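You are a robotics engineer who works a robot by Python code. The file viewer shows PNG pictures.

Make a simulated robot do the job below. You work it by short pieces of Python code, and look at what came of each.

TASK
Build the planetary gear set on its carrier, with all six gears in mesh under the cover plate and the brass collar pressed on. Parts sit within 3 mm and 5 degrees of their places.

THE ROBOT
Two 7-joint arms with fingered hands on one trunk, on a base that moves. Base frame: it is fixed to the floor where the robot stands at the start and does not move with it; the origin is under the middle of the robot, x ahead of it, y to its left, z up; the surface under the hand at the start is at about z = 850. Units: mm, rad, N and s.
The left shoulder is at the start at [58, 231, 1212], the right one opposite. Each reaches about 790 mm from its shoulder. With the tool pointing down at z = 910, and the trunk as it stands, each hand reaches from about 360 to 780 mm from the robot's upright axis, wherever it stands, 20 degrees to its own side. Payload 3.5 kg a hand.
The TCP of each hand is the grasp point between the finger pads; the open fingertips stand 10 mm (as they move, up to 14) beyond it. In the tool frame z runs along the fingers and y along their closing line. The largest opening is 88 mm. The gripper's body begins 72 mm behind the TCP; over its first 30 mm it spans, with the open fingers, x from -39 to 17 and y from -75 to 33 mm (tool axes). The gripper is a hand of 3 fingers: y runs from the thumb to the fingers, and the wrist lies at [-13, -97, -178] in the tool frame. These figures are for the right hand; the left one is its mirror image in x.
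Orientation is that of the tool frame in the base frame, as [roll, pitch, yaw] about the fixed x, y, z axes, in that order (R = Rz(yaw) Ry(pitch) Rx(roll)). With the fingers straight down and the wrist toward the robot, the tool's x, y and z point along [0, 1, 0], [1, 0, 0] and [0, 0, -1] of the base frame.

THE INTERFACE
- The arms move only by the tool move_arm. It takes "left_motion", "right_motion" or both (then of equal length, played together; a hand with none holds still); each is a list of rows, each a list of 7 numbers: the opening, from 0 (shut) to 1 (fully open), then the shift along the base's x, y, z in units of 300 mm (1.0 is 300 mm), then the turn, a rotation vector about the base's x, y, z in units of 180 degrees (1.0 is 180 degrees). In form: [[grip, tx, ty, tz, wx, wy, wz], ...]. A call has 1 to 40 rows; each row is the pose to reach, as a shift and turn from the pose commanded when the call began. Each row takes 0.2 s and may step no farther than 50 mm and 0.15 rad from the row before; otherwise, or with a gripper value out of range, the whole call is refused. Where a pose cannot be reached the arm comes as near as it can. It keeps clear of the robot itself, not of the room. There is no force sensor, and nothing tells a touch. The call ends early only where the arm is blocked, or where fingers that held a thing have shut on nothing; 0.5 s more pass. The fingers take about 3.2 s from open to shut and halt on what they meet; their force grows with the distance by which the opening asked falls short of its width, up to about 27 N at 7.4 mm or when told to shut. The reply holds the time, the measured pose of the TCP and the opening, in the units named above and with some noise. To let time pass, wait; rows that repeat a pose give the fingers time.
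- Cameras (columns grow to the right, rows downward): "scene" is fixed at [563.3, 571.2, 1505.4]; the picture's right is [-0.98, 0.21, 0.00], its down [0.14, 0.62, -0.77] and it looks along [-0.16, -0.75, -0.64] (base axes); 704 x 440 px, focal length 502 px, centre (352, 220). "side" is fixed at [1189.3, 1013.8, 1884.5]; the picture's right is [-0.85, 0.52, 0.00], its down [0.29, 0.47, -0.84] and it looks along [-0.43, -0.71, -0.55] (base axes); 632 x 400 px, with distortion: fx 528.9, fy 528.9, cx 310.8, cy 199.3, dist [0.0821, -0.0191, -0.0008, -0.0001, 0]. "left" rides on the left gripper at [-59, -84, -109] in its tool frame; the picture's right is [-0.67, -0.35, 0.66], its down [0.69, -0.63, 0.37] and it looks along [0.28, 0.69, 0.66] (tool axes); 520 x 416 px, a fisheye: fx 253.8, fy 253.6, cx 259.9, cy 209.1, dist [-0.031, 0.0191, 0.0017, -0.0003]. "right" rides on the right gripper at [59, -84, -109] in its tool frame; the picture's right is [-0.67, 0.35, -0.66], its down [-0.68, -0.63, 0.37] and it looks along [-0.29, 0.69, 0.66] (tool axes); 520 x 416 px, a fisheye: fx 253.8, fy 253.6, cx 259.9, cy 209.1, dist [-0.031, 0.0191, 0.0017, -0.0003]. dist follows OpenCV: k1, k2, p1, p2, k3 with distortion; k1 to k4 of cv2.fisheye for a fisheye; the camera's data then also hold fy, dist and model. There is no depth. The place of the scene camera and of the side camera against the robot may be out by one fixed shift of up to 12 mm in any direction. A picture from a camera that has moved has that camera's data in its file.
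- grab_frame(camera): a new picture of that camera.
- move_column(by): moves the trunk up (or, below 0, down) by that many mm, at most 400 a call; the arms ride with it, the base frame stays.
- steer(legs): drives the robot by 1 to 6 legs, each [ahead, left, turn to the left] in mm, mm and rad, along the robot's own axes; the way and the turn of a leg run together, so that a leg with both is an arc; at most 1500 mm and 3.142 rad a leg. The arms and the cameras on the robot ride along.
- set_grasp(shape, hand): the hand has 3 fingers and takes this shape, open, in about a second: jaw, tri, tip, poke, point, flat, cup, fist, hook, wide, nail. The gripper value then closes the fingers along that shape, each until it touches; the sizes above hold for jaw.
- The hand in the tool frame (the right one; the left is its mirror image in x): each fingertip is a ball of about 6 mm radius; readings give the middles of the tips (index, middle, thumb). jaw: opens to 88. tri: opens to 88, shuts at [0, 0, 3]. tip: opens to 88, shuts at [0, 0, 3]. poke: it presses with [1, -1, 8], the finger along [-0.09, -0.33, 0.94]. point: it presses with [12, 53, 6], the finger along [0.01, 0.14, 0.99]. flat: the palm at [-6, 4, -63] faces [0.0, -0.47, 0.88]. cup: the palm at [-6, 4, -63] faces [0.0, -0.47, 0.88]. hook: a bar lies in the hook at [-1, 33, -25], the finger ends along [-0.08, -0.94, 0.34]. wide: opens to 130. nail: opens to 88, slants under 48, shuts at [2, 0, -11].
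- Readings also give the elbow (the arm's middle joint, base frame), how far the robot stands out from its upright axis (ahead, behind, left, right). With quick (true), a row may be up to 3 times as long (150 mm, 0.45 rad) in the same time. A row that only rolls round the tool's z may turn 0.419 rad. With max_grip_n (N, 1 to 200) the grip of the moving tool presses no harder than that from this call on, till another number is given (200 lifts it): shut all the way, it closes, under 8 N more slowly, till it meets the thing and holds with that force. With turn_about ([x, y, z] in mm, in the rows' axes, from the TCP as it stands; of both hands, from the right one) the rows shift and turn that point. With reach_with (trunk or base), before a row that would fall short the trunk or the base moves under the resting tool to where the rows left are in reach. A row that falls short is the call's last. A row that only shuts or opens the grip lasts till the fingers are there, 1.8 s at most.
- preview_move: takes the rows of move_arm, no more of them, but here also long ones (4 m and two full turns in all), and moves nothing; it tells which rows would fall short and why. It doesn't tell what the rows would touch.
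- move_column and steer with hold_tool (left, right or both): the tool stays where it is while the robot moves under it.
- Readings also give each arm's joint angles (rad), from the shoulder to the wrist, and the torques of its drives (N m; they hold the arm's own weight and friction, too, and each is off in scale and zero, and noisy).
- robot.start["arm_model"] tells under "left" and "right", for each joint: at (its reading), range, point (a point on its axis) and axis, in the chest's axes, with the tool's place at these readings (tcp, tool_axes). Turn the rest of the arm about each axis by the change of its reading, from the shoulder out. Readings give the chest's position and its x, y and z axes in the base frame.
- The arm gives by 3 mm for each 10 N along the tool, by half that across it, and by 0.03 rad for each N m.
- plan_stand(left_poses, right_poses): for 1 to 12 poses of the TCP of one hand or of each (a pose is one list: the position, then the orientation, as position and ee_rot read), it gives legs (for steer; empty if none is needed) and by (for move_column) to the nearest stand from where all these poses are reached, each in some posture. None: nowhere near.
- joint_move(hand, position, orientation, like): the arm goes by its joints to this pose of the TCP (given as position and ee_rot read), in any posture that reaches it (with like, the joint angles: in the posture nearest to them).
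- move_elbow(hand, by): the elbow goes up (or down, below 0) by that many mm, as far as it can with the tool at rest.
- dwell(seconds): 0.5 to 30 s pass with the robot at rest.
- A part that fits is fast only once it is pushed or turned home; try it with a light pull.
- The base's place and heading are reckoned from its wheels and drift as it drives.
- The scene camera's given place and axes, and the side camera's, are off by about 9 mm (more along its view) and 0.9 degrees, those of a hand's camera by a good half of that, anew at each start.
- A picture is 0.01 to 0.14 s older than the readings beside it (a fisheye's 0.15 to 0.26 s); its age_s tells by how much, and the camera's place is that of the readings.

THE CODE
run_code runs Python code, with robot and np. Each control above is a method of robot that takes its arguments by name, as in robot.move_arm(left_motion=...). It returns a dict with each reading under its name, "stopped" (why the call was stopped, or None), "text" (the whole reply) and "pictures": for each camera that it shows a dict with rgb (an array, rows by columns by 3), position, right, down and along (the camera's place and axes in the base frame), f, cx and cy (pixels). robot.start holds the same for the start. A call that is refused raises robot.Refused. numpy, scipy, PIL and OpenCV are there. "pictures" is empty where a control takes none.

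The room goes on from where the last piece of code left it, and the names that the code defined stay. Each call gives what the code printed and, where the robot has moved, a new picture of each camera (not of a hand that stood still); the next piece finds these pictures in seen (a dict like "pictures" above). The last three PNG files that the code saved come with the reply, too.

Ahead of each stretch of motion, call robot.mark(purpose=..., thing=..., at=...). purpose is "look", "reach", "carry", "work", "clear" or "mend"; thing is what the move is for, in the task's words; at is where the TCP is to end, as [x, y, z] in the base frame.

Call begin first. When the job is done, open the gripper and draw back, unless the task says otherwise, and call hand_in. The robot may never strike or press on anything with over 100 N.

Request:
begin()

```text
The code runs in /workdir/runs/start0.
t: 0.0
left_position: [467.5, -27.8, 1221.7]
left_ee_rot: [-3.139, -0.001, 1.572]
left_gripper_width: 87.6
left_shape: jaw
left_fingertips: [[-3.7, 48.9, 2.1], [9.0, 51.0, 2.4], [0.5, -50.5, 0.9]]
left_joint angles: [2.293, 0.716, -1.506, 1.672, 2.115, -1.693, 1.974]
left_joint torques: [11.65, 4.0, 3.17, -4.19, -0.16, -0.26, -0.06]
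left_elbow: [292.0, 266.2, 1398.5]
right_position: [319.8, -462.1, 1206.3]
right_ee_rot: [3.14, 0.002, 1.573]
right_gripper_width: 87.7
right_shape: jaw
right_fingertips: [[6.1, 48.8, 1.7], [-9.1, 50.1, 2.6], [-0.2, -49.7, 1.4]]
right_joint angles: [-0.506, 1.531, 1.299, 2.025, 2.332, -1.939, 0.969]
right_joint torques: [1.67, 9.8, 4.81, -1.45, -0.12, 0.32, 0.04]
right_elbow: [3.2, -541.6, 1207.2]
trunk travel left (down, up): [-261.0, 194.0]
robot x, y, heading: [2.2, 2.9, 0.002]
stands out: [531.0, 230.0, 320.0, 606.0]
chest position: [3.2, -1.4, 1185.0]
chest axes: [[0.9948, 0.0002, -0.1023], [0.0, 1.0, 0.0017], [0.1023, -0.0017, 0.9948]]
at 0 s; pictures: scene, right, left, side
```

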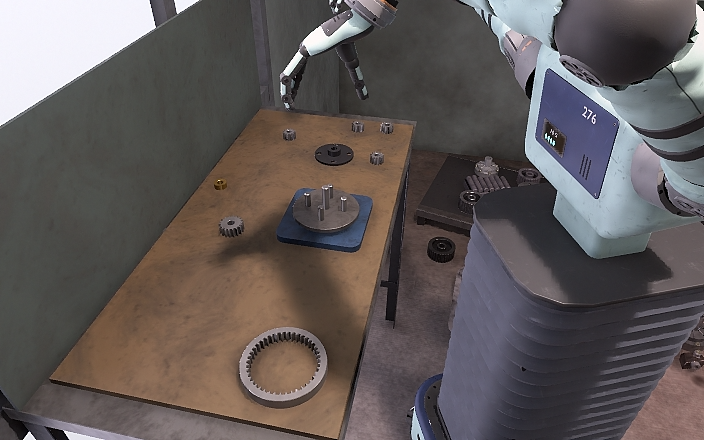

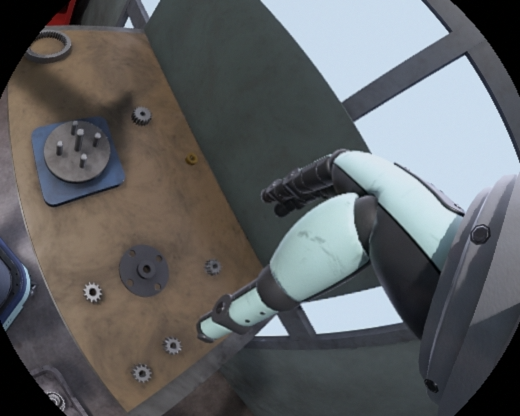

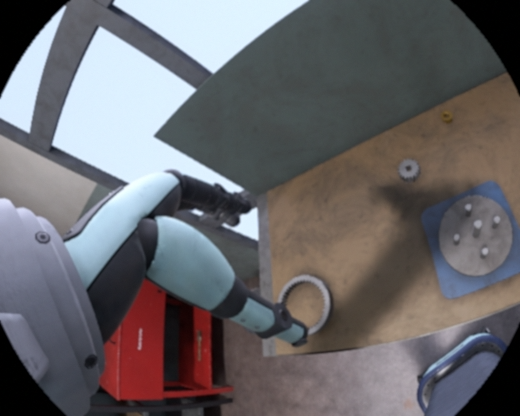

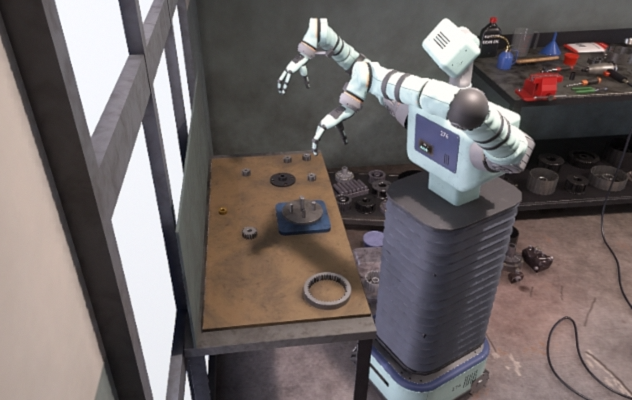

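```python
import cv2, json, os
from PIL import Image
print(robot.start.keys())
P=robot.start['pictures']
for k,p in P.items():
    print(k,{a:(b if a!='rgb' else b.shape) for a,b in p.items()})
print(robot.start['arm_model'])
def crop(p,box,s,name):
    im=p['rgb'] if isinstance(p,dict) else p
    x0,y0,x1,y1=box
    c=cv2.resize(np.ascontiguousarray(im[y0:y1,x0:x1]),None,fx=s,fy=s,interpolation=cv2.INTER_CUBIC)
    Image.fromarray(np.clip(c,0,255).astype(np.uint8)).save(name)
crop(P['scene'],(200,100,420,270),6,'a.png')
crop(P['right'],(10,90,250,400),4,'b.png')
crop(P['scene'],(220,310,350,420),8,'c.png')
print(os.listdir('.'))
```

```text
dict_keys(['stopped', 'text', 't', 'left_position', 'left_ee_rot', 'left_gripper_width', 'left_shape', 'left_fingertips', 'left_joint angles', 'left_joint torques', 'left_elbow', 'right_position', 'right_ee_rot', 'right_gripper_width', 'right_shape', 'right_fingertips', 'right_joint angles', 'right_joint torques', 'right_elbow', 'trunk travel left (down, up)', 'robot x, y, heading', 'stands out', 'chest position', 'chest axes', 'pictures', 'arm_model'])
scene {'position': array([ 563.3,  571.2, 1505.4]), 'right': array([-0.9771,  0.213 ,  0.    ]), 'down': array([ 0.1355,  0.6218, -0.7713]), 'along': array([-0.1643, -0.7536, -0.6364]), 'f': 502.0, 'cx': 352.0, 'cy': 220.0, 'age_s': 0.116, 'rgb': (440, 704, 3)}
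right {'position': array([ 237. , -403. , 1314.2]), 'right': array([ 0.3471, -0.6697,  0.6565]), 'down': array([-0.6297, -0.6852, -0.3661]), 'along': array([ 0.695 , -0.2863, -0.6595]), 'f': 253.8, 'cx': 259.9, 'cy': 209.1, 'fy': 253.6, 'dist': array([-0.031 ,  0.0191,  0.0017, -0.0003]), 'model': 'fisheye', 'age_s': 0.257, 'rgb': (416, 520, 3)}
left {'position': array([ 382.3,  -85.6, 1332.3]), 'right': array([-0.35  , -0.6678, -0.6569]), 'down': array([-0.6291,  0.6871, -0.3634]), 'along': array([ 0.6941,  0.2861, -0.6606]), 'f': 253.8, 'cx': 259.9, 'cy': 209.1, 'fy': 253.6, 'dist': array([-0.031 ,  0.0191,  0.0017, -0.0003]), 'model': 'fisheye', 'age_s': 0.172, 'rgb': (416, 520, 3)}
side {'position': array([1189.3, 1013.8, 1884.5]), 'right': array([-0.8542,  0.5199,  0.    ]), 'down': array([ 0.2853,  0.4687, -0.836 ]), 'along': array([-0.4347, -0.7142, -0.5487]), 'f': 528.9, 'cx': 310.8, 'cy': 199.3, 'fy': 528.9, 'dist': array([ 0.0821, -0.0191, -0.0008, -0.0001,  0.    ]), 'model': 'radial', 'age_s': 0.09, 'rgb': (400, 632, 3)}
{'left': {'at': [2.29301, 0.71506, -1.50622, 1.67168, 2.11516, -1.69384, 1.97309], 'range': [[-1.15192, 2.96706], [-0.40143, 2.56563], [-2.56563, 2.56563], [0.03491, 2.51327], [-2.86234, 2.86234], [-2.86234, 2.86234], [-3.00197, 3.00197]], 'point': [[37.7, 175.0, 0.7], [52.6, 232.7, 32.3], [114.5, 251.5, 95.3], [266.5, 267.3, 243.4], [304.2, 180.7, 260.1], [340.8, -10.1, 252.7], [378.3, -10.2, 212.4]], 'axis': [[0.0004, -0.9558, -0.2939], [-0.6624, -0.2204, 0.716], [-0.6854, -0.2075, -0.698], [0.6805, 0.1584, -0.7154], [-0.1886, 0.9813, 0.0379], [-0.924, 0.3389, -0.1771], [-0.6809, 0.002, 0.7323]], 'slides': [False, False, False, False, False, False, False], 'tcp': [455.5, -23.2, 85.8], 'tool_axes': [[0.0003, 1.0, -0.0025], [0.9947, -0.0001,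 0.1031], [0.1031, -0.0025, -0.9947]]}, 'right': {'at': [-0.5058, 1.53083, 1.29922, 2.02528, 2.33159, -1.93924, 0.96813], 'range': [[-1.15192, 2.96706], [-0.40143, 2.56563], [-2.56563, 2.56563], [0.03491, 2.51327], [-2.86234, 2.86234], [-2.86234, 2.86234], [-3.00197, 3.00197]], 'point': [[37.6, -171.0, 1.3], [28.0, -237.6, 3.8], [13.4, -326.8, 3.9], [-1.3, -537.9, 25.3], [64.9, -534.3, 94.6], [196.3, -469.2, 222.2], [233.8, -469.4, 182.0]], 'axis': [[-0.0007, -0.9548, 0.2972], [-0.8756, 0.1441, 0.461], [-0.1618, -0.9868, 0.0013], [-0.7214, 0.1191, 0.6822], [0.676, 0.335, 0.6564], [0.8631, -0.4899, 0.1231], [0.6821, -0.003, -0.7312]], 'slides': [False, False, False, False, False, False, False], 'tcp': [311.3, -457.2, 55.5], 'tool_axes': [[-0.0005, 1.0, -0.0046], [0.9945, 0.001, 0.1047], [0.1047, -0.0045, -0.9945]]}}
['now.json', '.link', '.new', 'a.png', '.mark', 'c.png', '.shown', 'printed.txt', 'pics', 'b.png']
at 0 s; pictures: a.png, b.png, c.png
```

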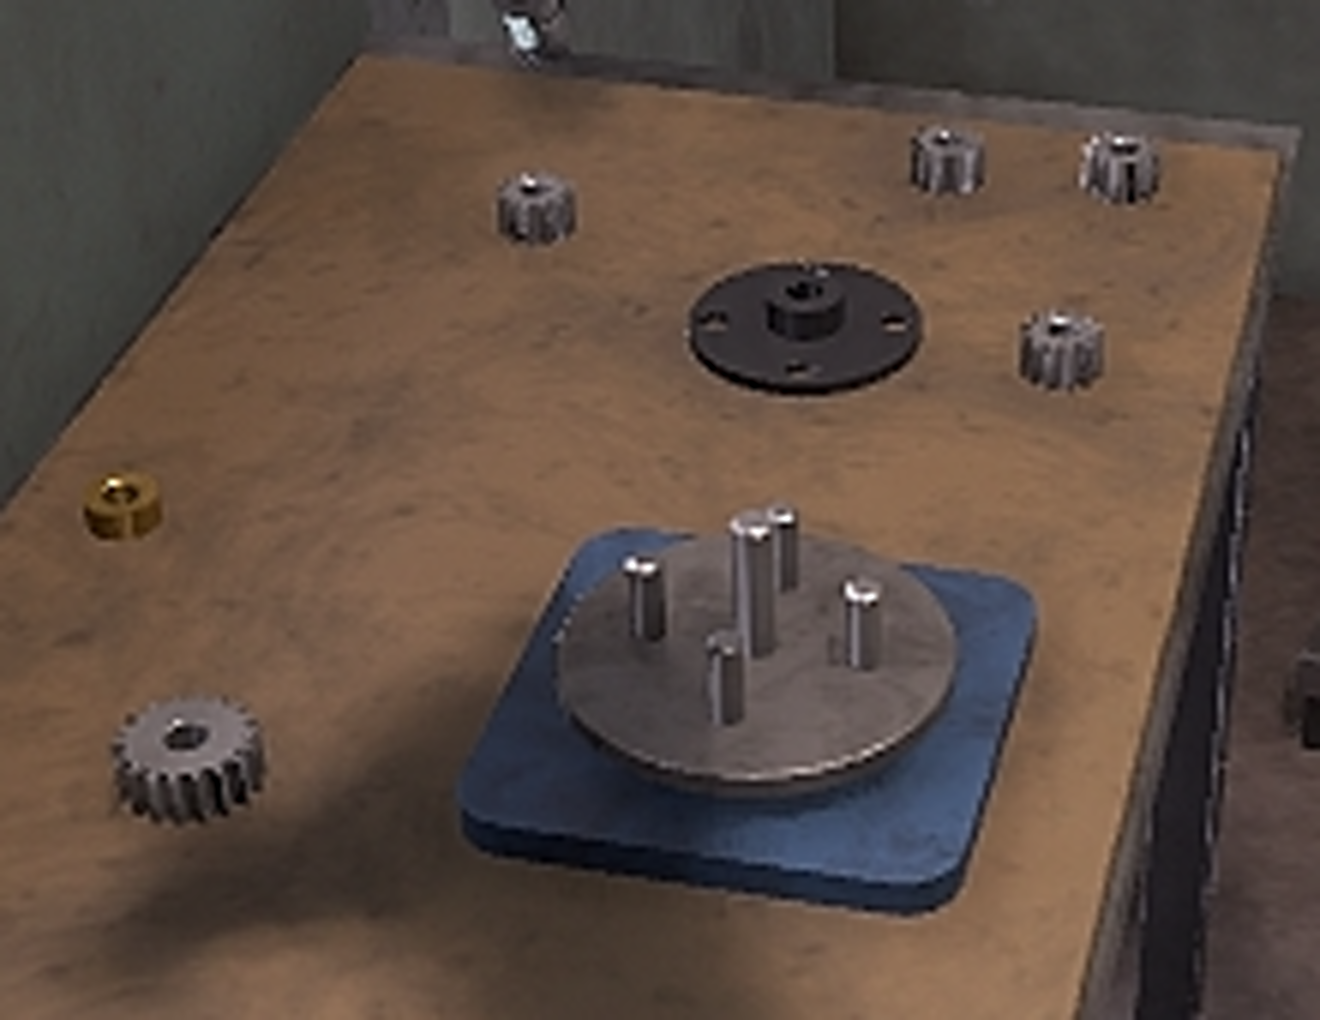

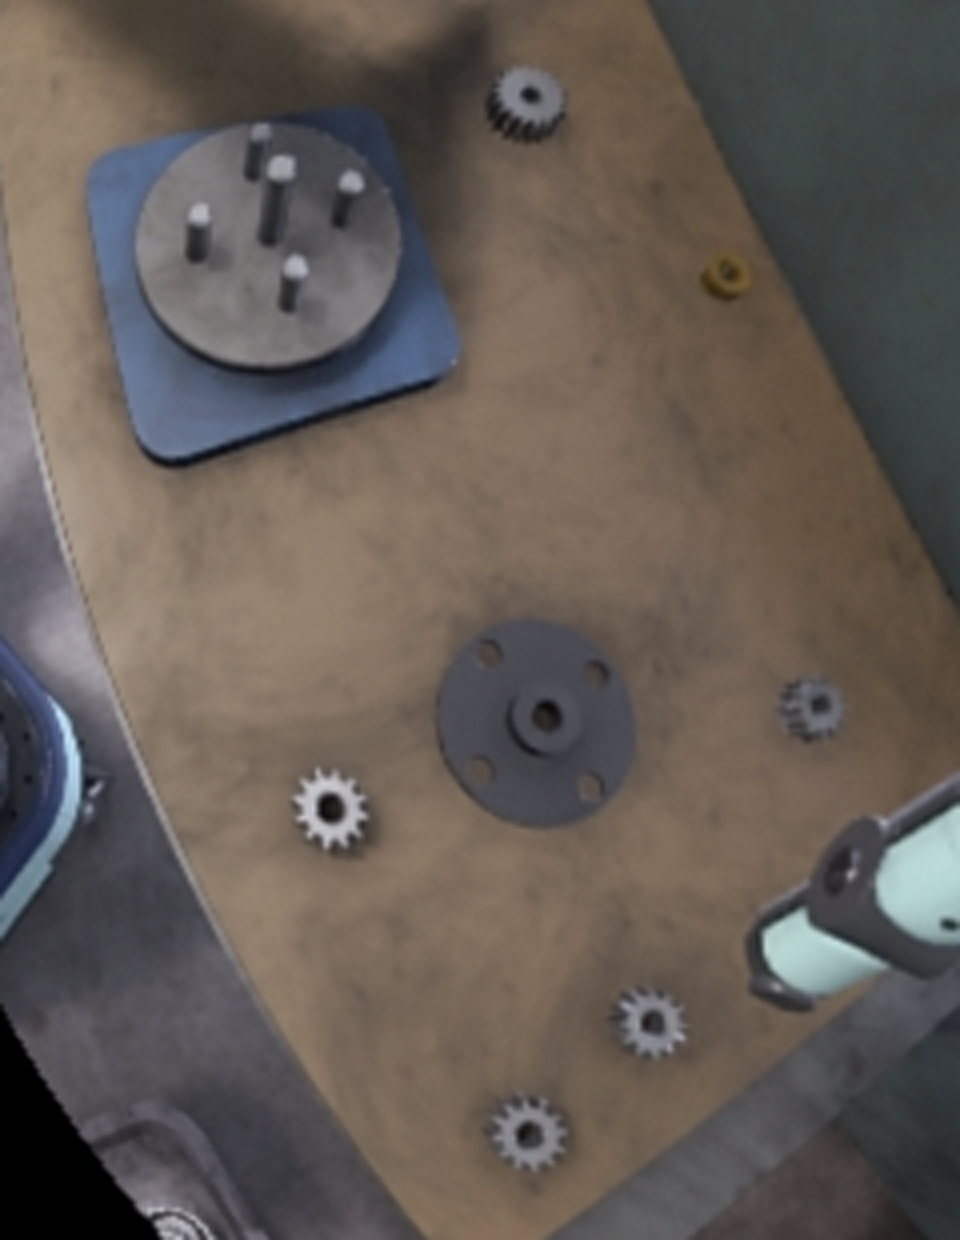

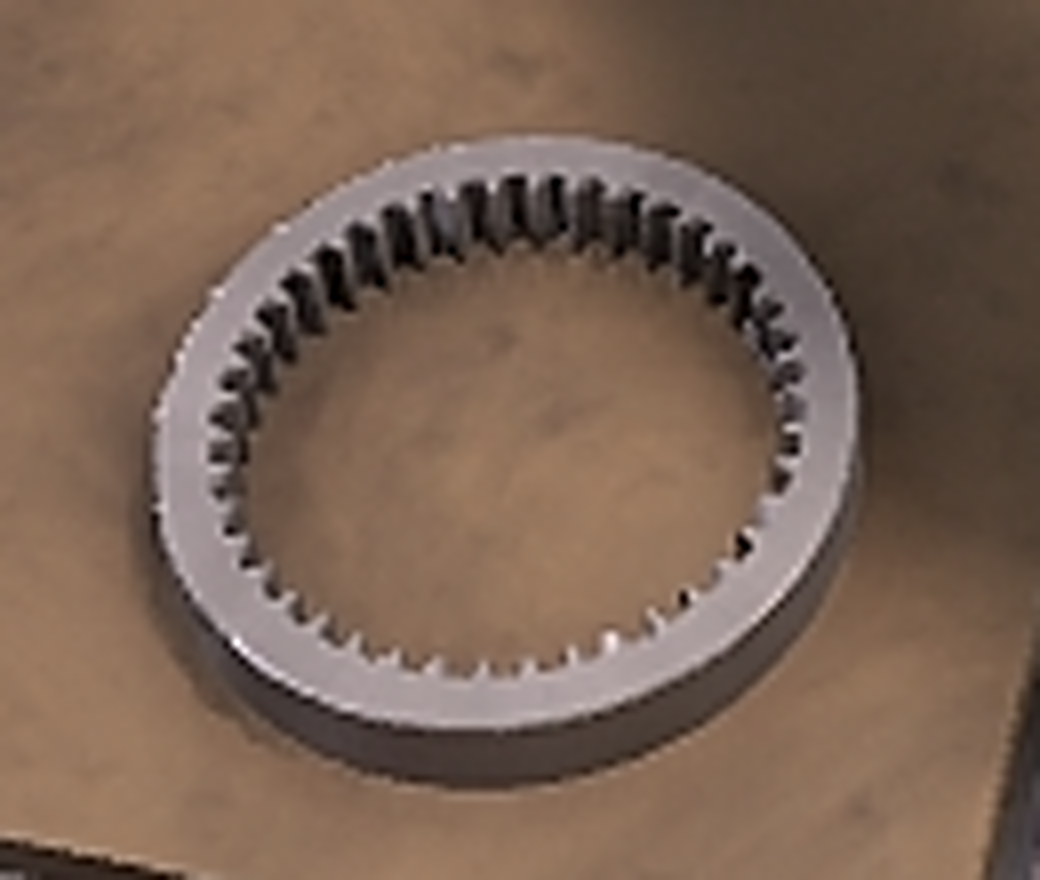

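```python
from scipy.spatial.transform import Rotation as Rot
from scipy.optimize import least_squares
def camR(p): 
    M=np.array([p['right'],p['down'],p['along']]).T
    U,_,Vt=np.linalg.svd(M); return U@Vt
def proj(p,X):
    X=np.atleast_2d(np.array(X,float)); c=(X-p['position'])@camR(p)
    fy=p.get('fy',p['f']); m=p.get('model')
    if m=='fisheye':
        r=np.hypot(c[:,0],c[:,1])+1e-12; th=np.arctan2(r,c[:,2]); k=p['dist']
        d=th*(1+k[0]*th**2+k[1]*th**4+k[2]*th**6+k[3]*th**8)
        x=c[:,0]/r*d; y=c[:,1]/r*d
    else:
        x=c[:,0]/c[:,2]; y=c[:,1]/c[:,2]
        if m=='radial':
            k1,k2,p1,p2,k3=p['dist']; r2=x*x+y*y; g=1+k1*r2+k2*r2**2+k3*r2**3
            x,y=x*g+2*p1*x*y+p2*(r2+2*x*x), y*g+p1*(r2+2*y*y)+2*p2*x*y
    return np.stack([p['f']*x+p['cx'],fy*y+p['cy']],1)
def ray(p,uv):
    uv=np.atleast_2d(np.array(uv,float)); fy=p.get('fy',p['f']); m=p.get('model')
    x=(uv[:,0]-p['cx'])/p['f']; y=(uv[:,1]-p['cy'])/fy
    if m=='fisheye':
        d=np.hypot(x,y)+1e-12; th=d.copy(); k=p['dist']
        for _ in range(20): th=d/(1+k[0]*th**2+k[1]*th**4+k[2]*th**6+k[3]*th**8)
        v=np.stack([x/d*np.sin(th),y/d*np.sin(th),np.cos(th)],1)
    else:
        if m=='radial':
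            q=cv2.undistortPoints(np.stack([x,y],1)[:,None,:],np.eye(3),np.array(p['dist']))[:,0]; x,y=q[:,0],q[:,1]
        v=np.stack([x,y,np.ones_like(x)],1); v/=np.linalg.norm(v,axis=1)[:,None]
    return v@camR(p).T
def onz(p,uv,z):
    d=ray(p,uv); t=(z-p['position'][2])/d[:,2]; return p['position']+d*t[:,None]
def tri(obs):
    A=np.zeros((3,3)); b=np.zeros(3)
    for p,uv in obs:
        d=ray(p,uv)[0]; M=np.eye(3)-np.outer(d,d); A+=M; b+=M@p['position']
    X=np.linalg.solve(A,b); return X,[np.round(proj(p,X)[0]-uv,1) for p,uv in obs]
def avg(cam,n=8):
    L=[robot.grab_frame(camera=cam) for _ in range(n)]
    ps=[l['pictures'][cam] for l in L]
    q=dict(ps[-1]); q['rgb']=np.mean([p['rgb'].astype(np.float32) for p in ps],0)
    for k in ('position','right','down','along'): q[k]=np.mean([p[k] for p in ps],0)
    q['sd']=np.std([p['position'] for p in ps],0)
    return q
r=robot.grab_frame(camera='right'); print(r.keys(), r['text'])
A0={c:avg(c,10) for c in ('scene','side','left','right')}
for c in A0: print(c,A0[c]['position'],A0[c]['sd'])
crop(A0['scene'],(270,175,380,260),12,'a.png')
crop(A0['left'],(390,100,520,300),6,'b.png')
crop(A0['side'],(205,140,365,320),7,'c.png')
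```

```text
dict_keys(['stopped', 'text', 'taken', 'pictures']) taken
scene [ 563.3  571.2 1505.4] [1.13686838e-13 1.13686838e-13 2.27373675e-13]
side [1189.3 1013.8 1884.5] [2.27373675e-13 0.00000000e+00 0.00000000e+00]
left [ 382.3  -85.6 1332.3] [5.68434189e-14 1.42108547e-14 2.27373675e-13]
right [ 237.  -403.  1314.2] [0.00000000e+00 0.00000000e+00 2.27373675e-13]
at 0 s; pictures: a.png, b.png, c.png
```

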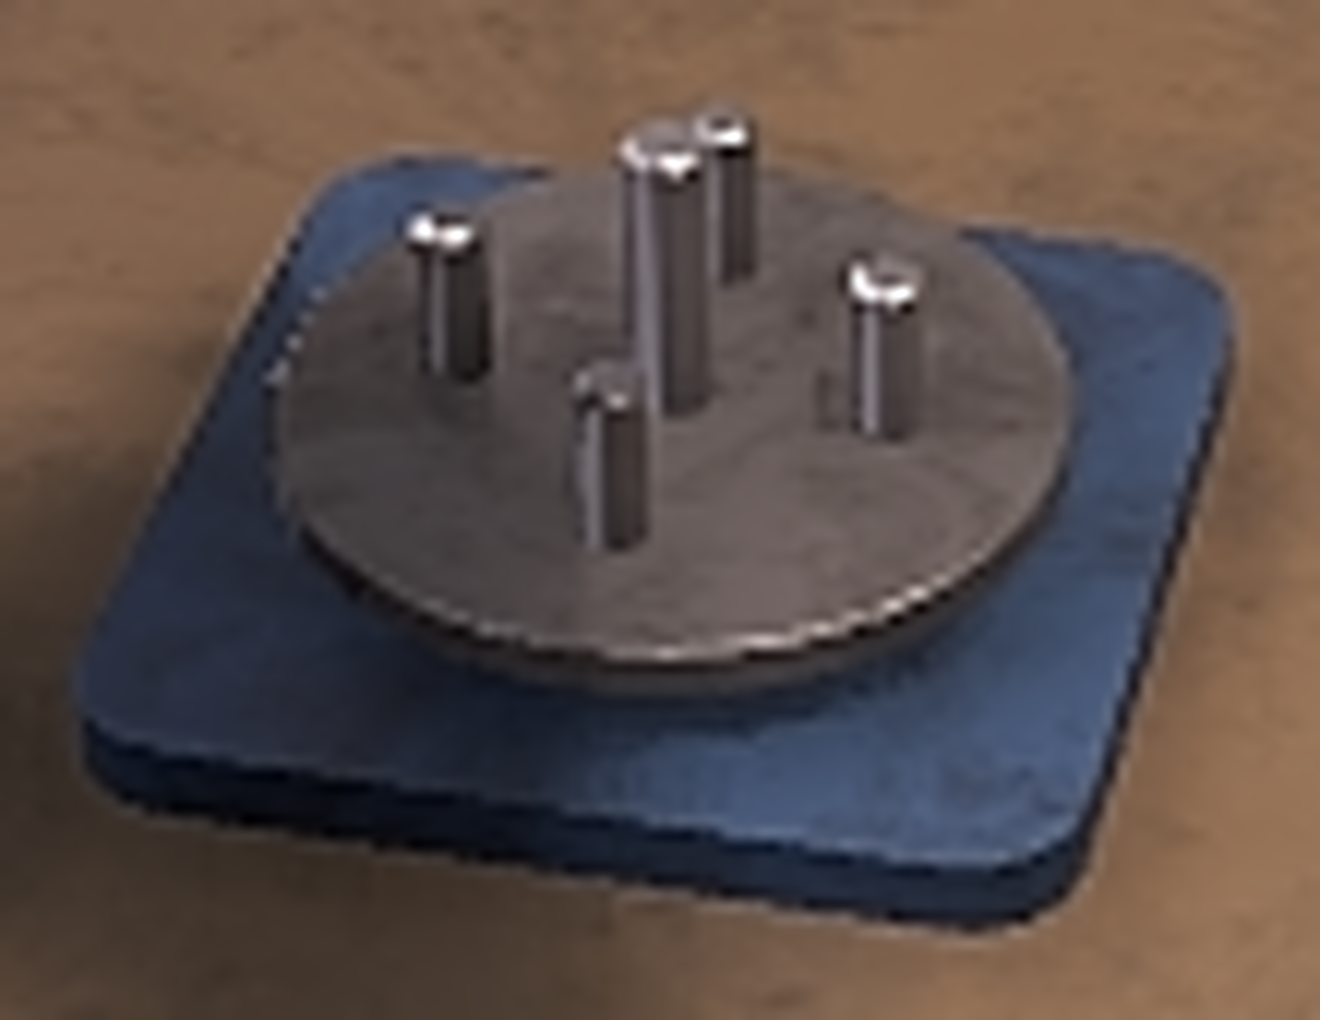

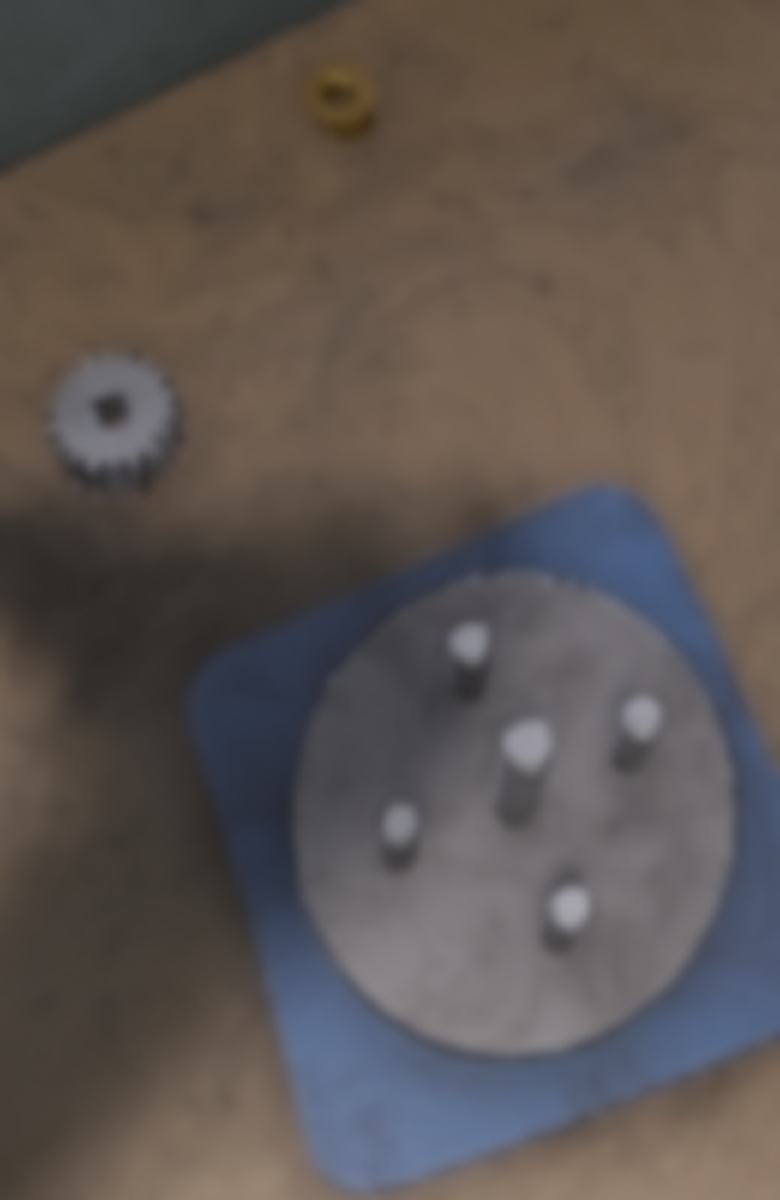

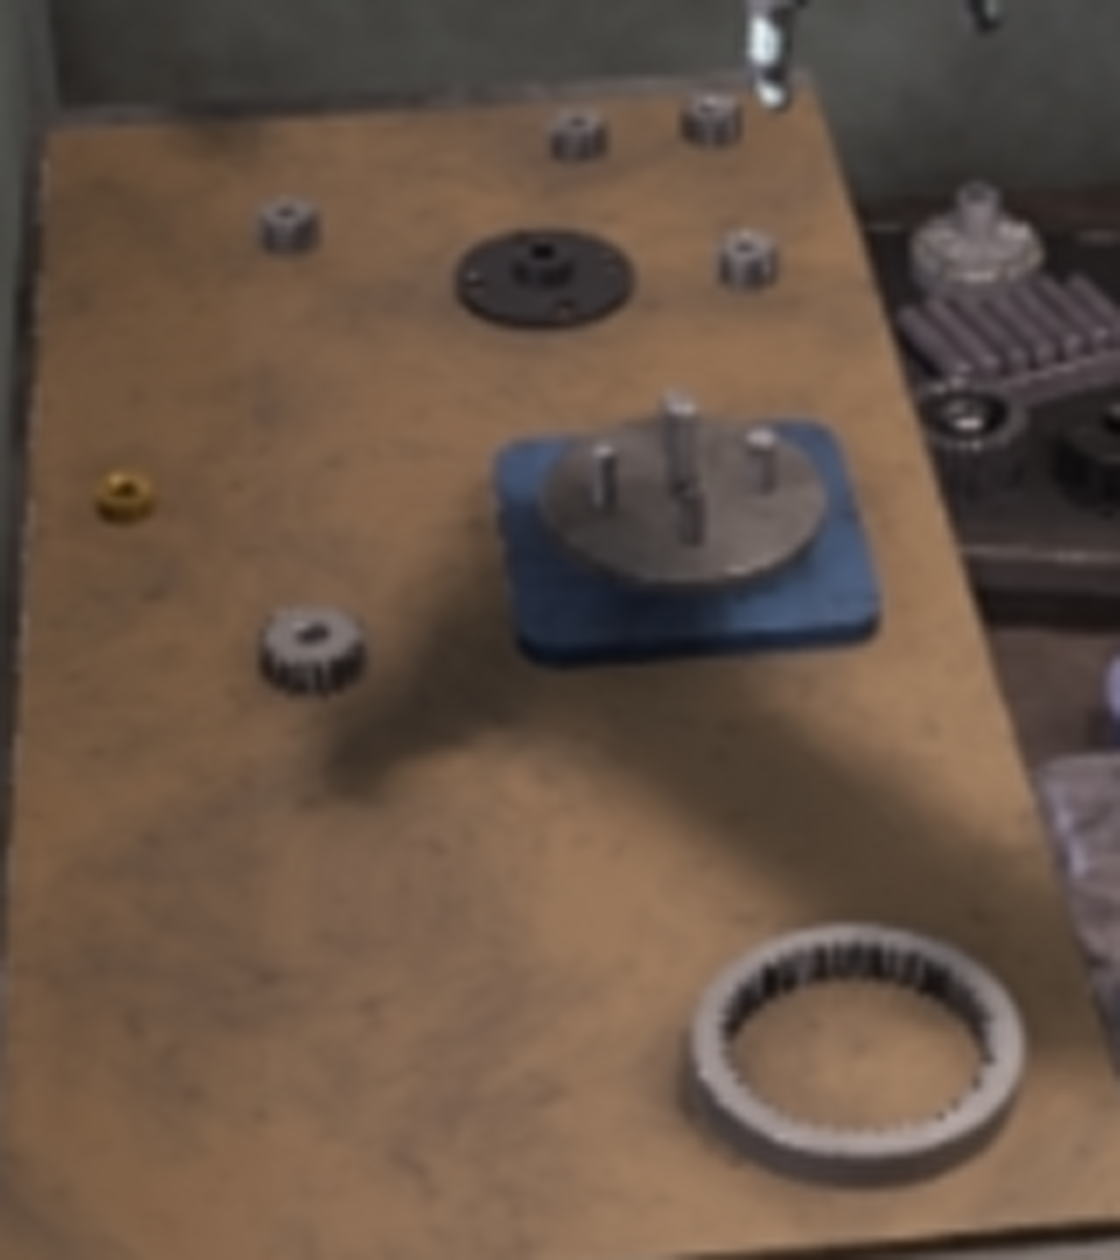

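```python
def uc(o,s,d): return {k:(np.array(v,float)+0.5)/s-0.5+np.array(o) for k,v in d.items()}
O={}
O['scene']={**uc((200,100),6,dict(pA=(535,186),pB=(946,140),pC=(1122,145),pD=(1061,325),hub=(804,291),h1=(711,320),h3=(896,321),h2=(800,370),h4=(812,272),col=(120,490),sun=(186,736))),
 **uc((270,175),12,dict(c=(663,143),xp=(444,222),ym=(721,120),xm=(885,274),yp=(609,381))), **uc((220,310),8,dict(ring=(509,424)))}
O['right']=uc((10,90),4,dict(sun=(530,94),col=(730,271),c=(282,167),yp=(261,131),xp=(351,181),xm=(199,212),ym=(295,265),hub=(547,715),h2=(488,653),h1=(597,672),h4=(590,788),h3=(481,769),pA=(820,705),pD=(331,808),pB=(652,1023),pC=(529,1134)))
O['left']=uc((390,100),6,dict(col=(339,94),sun=(111,409),c=(527,743),xp=(469,641),ym=(642,716),yp=(399,824),xm=(569,907)))
O['side']=uc((205,140),7,dict(pA=(288,213),pB=(578,123),pC=(711,107),pD=(747,246),hub=(542,252),col=(125,488),sun=(312,634),c=(680,402),xp=(603,451),xm=(762,436),yp=(689,493),ring=(858,1037)))
names=sorted({n for c in O for n in O[c]})
X0={n:tri([(A0[c],O[c][n]) for c in O if n in O[c]]) for n in names}
def adj(p,d):
    q=dict(p); R=camR(p); R2=R@Rot.from_rotvec(d[3:6]).as_matrix()
    q['position']=p['position']+R@d[:3]; q['right'],q['down'],q['along']=R2.T; return q
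cams=['scene','side','left','right']
def res(v):
    r=[]
    for i,c in enumerate(cams):
        d=v[6*i:6*i+6]; q=adj(A0[c],d)
        sp,sr=(8,0.01) if i<2 else (3,0.006)
        r+=list(d[:3]/sp)+list(d[3:]/sr)
        for n in O[c]:
            j=names.index(n); r+=list((proj(q,v[24+3*j:27+3*j])[0]-O[c][n])/0.35)
    z=[v[24+3*names.index(n)+2] for n in ('pA','pB','pC','pD','sun')]
    r+=list((np.array(z)-np.mean(z))/0.3)
    return np.array(r)
s=least_squares(res,np.r_[np.zeros(24),np.concatenate([X0[n][0] for n in names])],x_scale='jac')
print(s.cost); np.set_printoptions(precision=3,suppress=True,linewidth=160)
print(s.x[:24].reshape(4,6))
W={n:s.x[24+3*j:27+3*j] for j,n in enumerate(names)}
D={c:s.x[6*i:6*i+6] for i,c in enumerate(cams)}
for n in names: print(n,W[n].round(1),X0[n][0].round(1))
```

```text
15.216733686591082
[[ -1.34    4.933 -12.481   0.013   0.006  -0.   ]
 [  9.178  -2.71    3.667  -0.003   0.013  -0.   ]
 [  1.497  -1.991  -1.091   0.      0.001  -0.005]
 [ -0.96   -0.747   1.094  -0.002  -0.003   0.006]]
c [ 443.1 -207.6  950.5] [ 451.3 -211.7  944.4]
col [ 651.1 -375.7  880.1] [ 663.8 -383.4  869.5]
h1 [ 416.8 -461.4  872.4] [ 422.9 -465.6  856.7]
h2 [ 388.2 -416.7  872.1] [ 393.6 -419.7  857. ]
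h3 [ 344.  -445.   872.4] [ 348.7 -449.6  855.4]
h4 [ 369.9 -489.4  873. ] [ 375.3 -495.5  855.1]
hub [ 379.7 -453.   886.4] [ 391.5 -465.6  874.6]
pA [ 475.1 -559.1  886.9] [ 489.3 -575.7  872.8]
pB [ 294.2 -565.1  886.8] [ 304.1 -585.5  869.2]
pC [ 221.4 -542.6  886.9] [ 229.9 -561.1  871.4]
pD [ 285.1 -404.   886.9] [ 295.3 -415.1  876.7]
ring [567.2 131.7 887.8] [571.9  99.2 855.3]
sun [ 631.3 -216.3  886.9] [ 641.7 -220.1  879.5]
xm [ 409.3 -191.9  930. ] [ 417.  -195.8  924.2]
xp [ 477.3 -222.8  929.1] [ 485.9 -226.8  921.8]
ym [ 427.5 -241.3  930. ] [ 430.4 -239.8  920.9]
yp [ 458.5 -173.7  929.1] [ 467.  -177.2  922.5]
at 0 s; pictures: none, as the robot has not moved
```

```python
def ortho(p,cx,cy,z,half,ppm,hy=None):
    # picture: up = +x, right = -y
    hy=hy or half
    n=int(2*half*ppm); m=int(2*hy*ppm)
    u,v=np.meshgrid(np.arange(m),np.arange(n))
    X=np.stack([cx+half-(v+.5)/ppm,cy+hy-(u+.5)/ppm,np.full(u.shape,z)],-1).reshape(-1,3)
    q=proj(p,X).reshape(n,m,2).astype(np.float32)
    return np.clip(cv2.remap(p['rgb'].astype(np.float32),q[...,0],q[...,1],cv2.INTER_CUBIC),0,255).astype(np.uint8)
def save(im,n): Image.fromarray(np.clip(im,0,255).astype(np.uint8)).save(n)
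B0={c:adj(A0[c],D[c]) for c in cams}
im=ortho(B0['scene'],500,-220,868,400,1.2,500)
for x in range(100,901,100):
    cv2.line(im,(0,int((900-x)*1.2)),(1200,int((900-x)*1.2)),(255,255,0),1); cv2.putText(im,str(x),(0,int((900-x)*1.2)),0,.5,(255,255,0))
for y in range(-700,281,100):
    cv2.line(im,(int((280-y)*1.2),0),(int((280-y)*1.2),960),(255,255,0),1); cv2.putText(im,str(y),(int((280-y)*1.2),15),0,.5,(255,255,0))
save(im,'a.png')
save(np.vstack([np.hstack([ortho(B0[c],567,131,887,80,4) for c in cs]) for cs in (('scene','side'),('left','right'))]),'b.png')
a=cv2.resize(A0['scene']['rgb'][0:120,265:405],None,fx=6,fy=6,interpolation=cv2.INTER_CUBIC)
b=cv2.resize(A0['side']['rgb'][15:159,265:385],None,fx=5,fy=5,interpolation=cv2.INTER_CUBIC)
save(np.hstack([a,b]),'c.png')
```

```text
at 0 s; pictures: a.png, b.png, c.png
```

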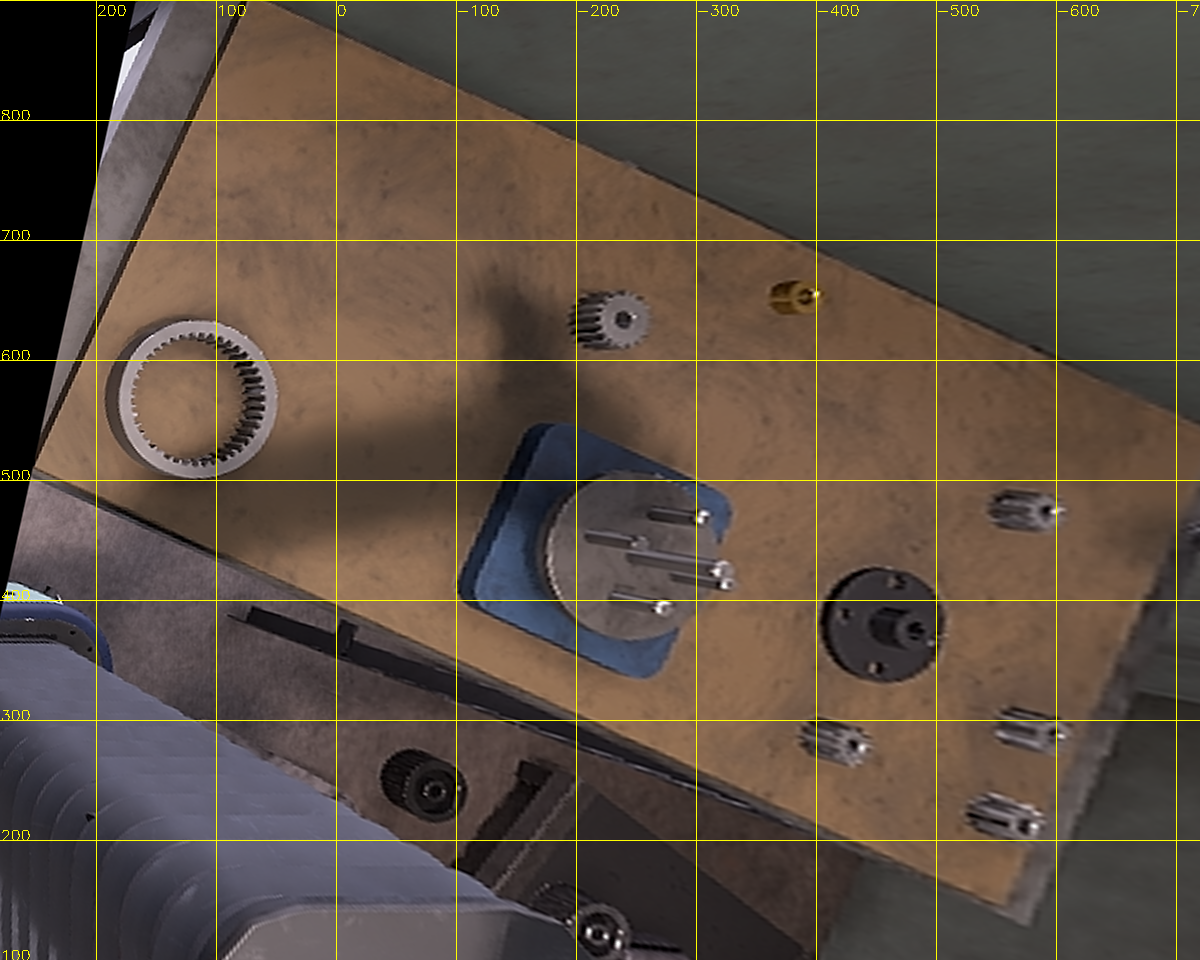

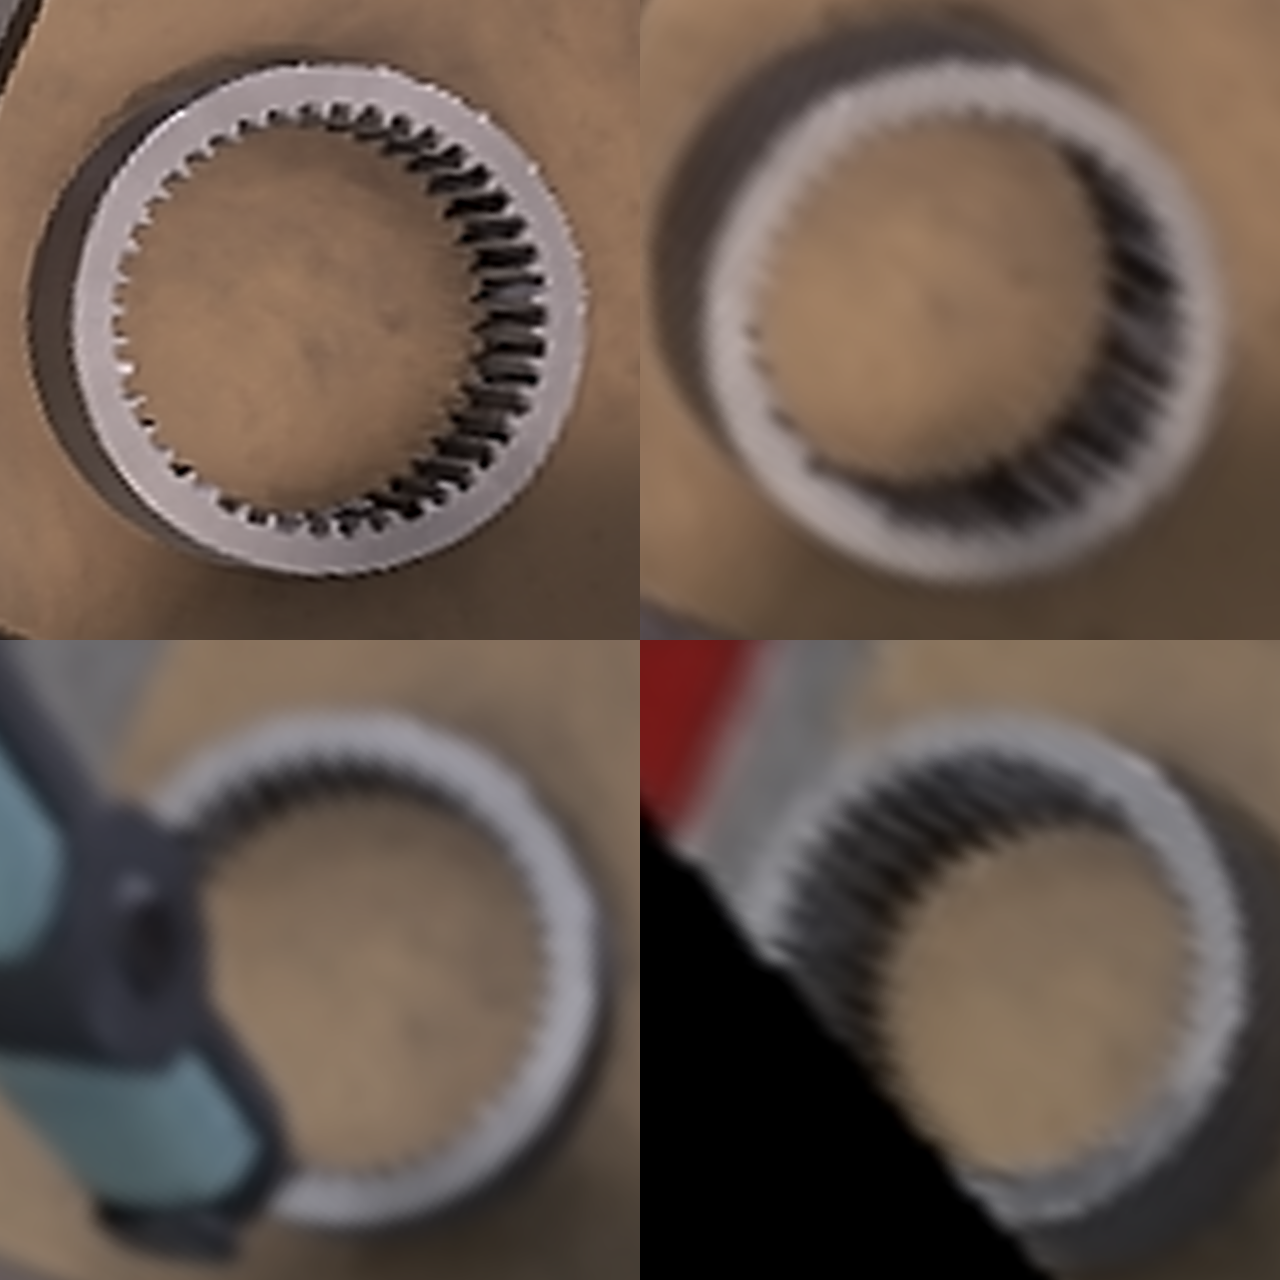

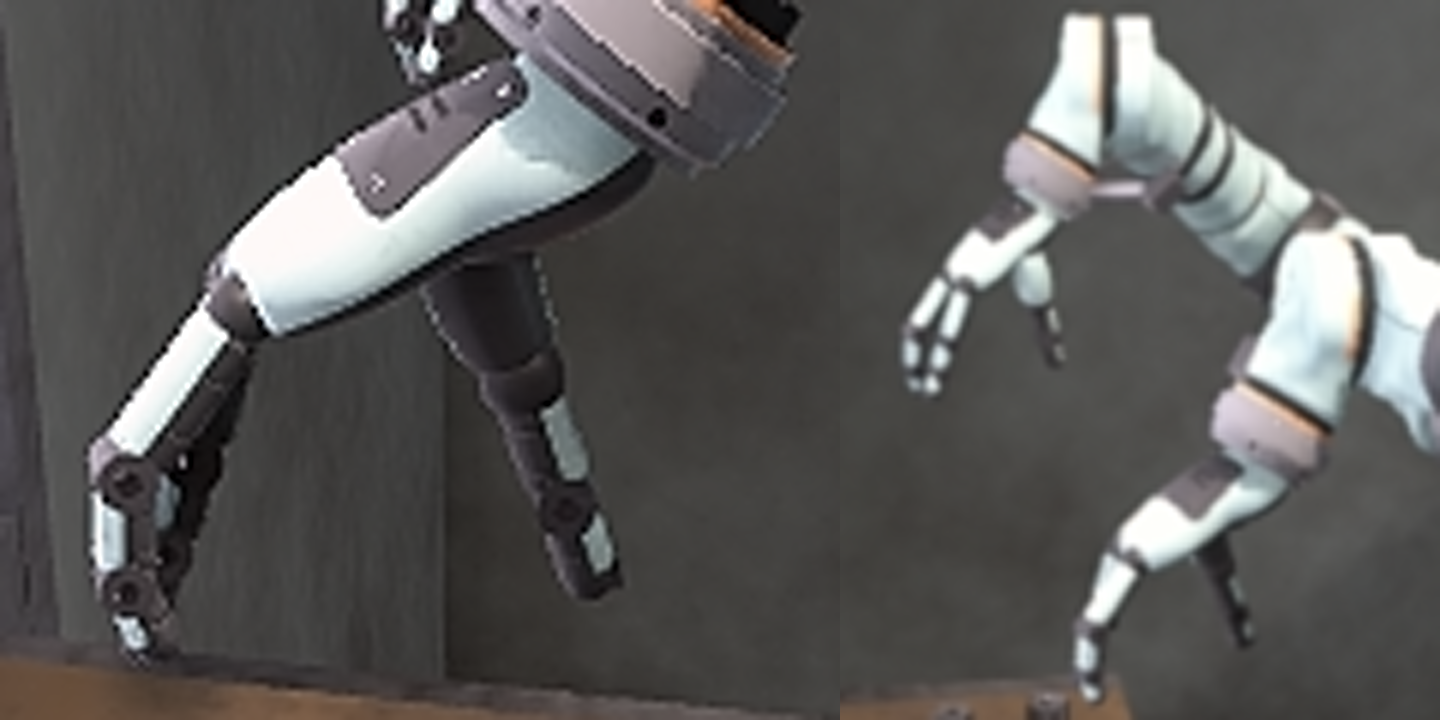

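```python
from scipy.spatial.transform import Slerp
from scipy.interpolate import PchipInterpolator
R0=np.array([[0,1,0],[1,0,0],[0,0,-1.]])
def Rz(deg): return Rot.from_euler('z',deg,degrees=True).as_matrix()
def Rh(psi): return Rz(psi)@R0
def Rof(r,h): return Rot.from_euler('xyz',r[h+'_ee_rot']).as_matrix()
last=robot.start
CMD={h:dict(p=np.array(last[h+'_position'],float),R=R0.copy(),g=1.0) for h in ('left','right')}
def rows_for(h,poses):
    c=CMD[h]
    return [[float(np.clip(g,0,1))]+list((np.array(p)-c['p'])/300)+list(Rot.from_matrix(R@c['R'].T).as_rotvec()/np.pi) for p,R,g in poses]
def path(h,wps,step=40,rstep=0.12,n=None,ease=True):
    # wps: list of (p,R or psi or None,g or None); flowing path through them
    c=CMD[h]; Ps=[c['p']];Rs=[c['R']];Gs=[c['g']]
    for p,R,g in wps:
        Ps.append(Ps[-1] if p is None else np.array(p,float)); Rs.append(Rs[-1] if R is None else (Rh(R) if np.isscalar(R) else R)); Gs.append(Gs[-1] if g is None else g)
    t=[0]
    for i in range(1,len(Ps)):
        t.append(t[-1]+max(np.linalg.norm(Ps[i]-Ps[i-1])/step,Rot.from_matrix(Rs[i]@Rs[i-1].T).magnitude()/rstep,1e-3))
    t=np.array(t); f=PchipInterpolator(t,np.array(Ps)); sl=Slerp(t,Rot.from_matrix(np.array(Rs)))
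    m=n or max(1,int(np.ceil(t[-1]*(1.2 if ease else 1))))
    while True:
        u=np.arange(m+1)/m
        if ease: u=0.55*u+0.45*(0.5-0.5*np.cos(np.pi*u))
        s=np.clip(u*t[-1],0,t[-1]); p=f(s); R=sl(s); g=np.interp(s,t,Gs)
        if np.linalg.norm(np.diff(p,axis=0),axis=1).max()<49 and (R[1:]*R[:-1].inv()).magnitude().max()<0.147: break
        m+=1
    return [(p[i],R[i].as_matrix(),g[i]) for i in range(1,m+1)]
LOG=[]
def report(r,hs):
    for h in hs:
        c=CMD[h]; e=Rot.from_matrix(Rof(r,h)@c['R'].T).as_rotvec()
        print(h,'t',r['t'],'cmd',c['p'].round(1),'err',(np.array(r[h+'_position'])-c['p']).round(1),'rerr deg',np.degrees(e).round(2),'w',r[h+'_gripper_width'],'tips',r[h+'_fingertips'],'tq',r[h+'_joint torques'],'stopped',r['stopped'])
def play(ps,**kw):
    global last
    r=robot.move_arm(**{h+'_motion':rows_for(h,p) for h,p in ps.items()},**kw)
    for h,p in ps.items(): CMD[h]=dict(p=np.array(p[-1][0],float),R=p[-1][1],g=p[-1][2])
    last=r; LOG.append(({h:dict(CMD[h]) for h in CMD},{k:v for k,v in r.items() if k!='pictures'})); report(r,ps)
    if r['stopped']: print(r['text'])
    return r
def go(h,wps,step=40,rstep=0.12,n=None,ease=True,**kw): return play({h:path(h,wps,step,rstep,n,ease)},**kw)
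def prev(h,wps): print(robot.preview_move(**{h+'_motion':rows_for(h,[(p,Rh(R) if np.isscalar(R) else R,g) for p,R,g in wps])})['text'])
def show(p,box,s,pts=(),lines=(),gain=1):
    x0,y0,x1,y1=box
    c=np.clip(cv2.resize(np.ascontiguousarray(p['rgb'][y0:y1,x0:x1]).astype(np.float32)*gain,None,fx=s,fy=s,interpolation=cv2.INTER_CUBIC),0,255).astype(np.uint8)
    T=lambda X:((proj(p,X)+0.5-[x0,y0])*s-0.5)
    for X in pts: cv2.drawMarker(c,tuple(int(round(a)) for a in T(X)[0]),(255,0,0),0,10,1)
    for L in lines: cv2.polylines(c,[np.round(T(L)*16).astype(np.int32)],False,(0,255,0),1,cv2.LINE_AA,4)
    return c
def ball(p,X,r):
    d=X-p['position']; d/=np.linalg.norm(d); a=np.cross(d,[0,0,1]); a/=np.linalg.norm(a); b=np.cross(d,a); t=np.linspace(0,2*np.pi,30)[:,None]
    return X+r*(a*np.cos(t)+b*np.sin(t))
def tipsW(r,h): return np.array(r[h+'_position'])+np.array(r[h+'_fingertips'])@Rof(r,h).T
ims=[]
for h in ('right','left'):
    T=tipsW(last,h); ims.append(show(A0[h],(180,160,340,360),4,T,[ball(A0[h],x,6) for x in T]))
save(np.hstack(ims),'a.png')
T=np.vstack([tipsW(last,h) for h in ('left','right')])
save(np.hstack([show(B0['scene'],(265,0,405,120),6,T),show(B0['side'],(265,15,385,159),5,T)]),'b.png')
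prev('right',[((450,-330,1080),10,.8),((633,-217,950),21,.8),((633,-217,875),21,.8),((633,-217,980),21,.8),((444,-208,980),21,.8),((444,-208,915),21,.8)])
```

```text
every row is in reach
right fingertips at the last pose, as now bent (base frame): [[487.0, -184.0, 913.0], [493.0, -196.0, 913.0], [396.0, -224.0, 914.0]]
at 0 s; pictures: scene, side, a.png, b.png
```

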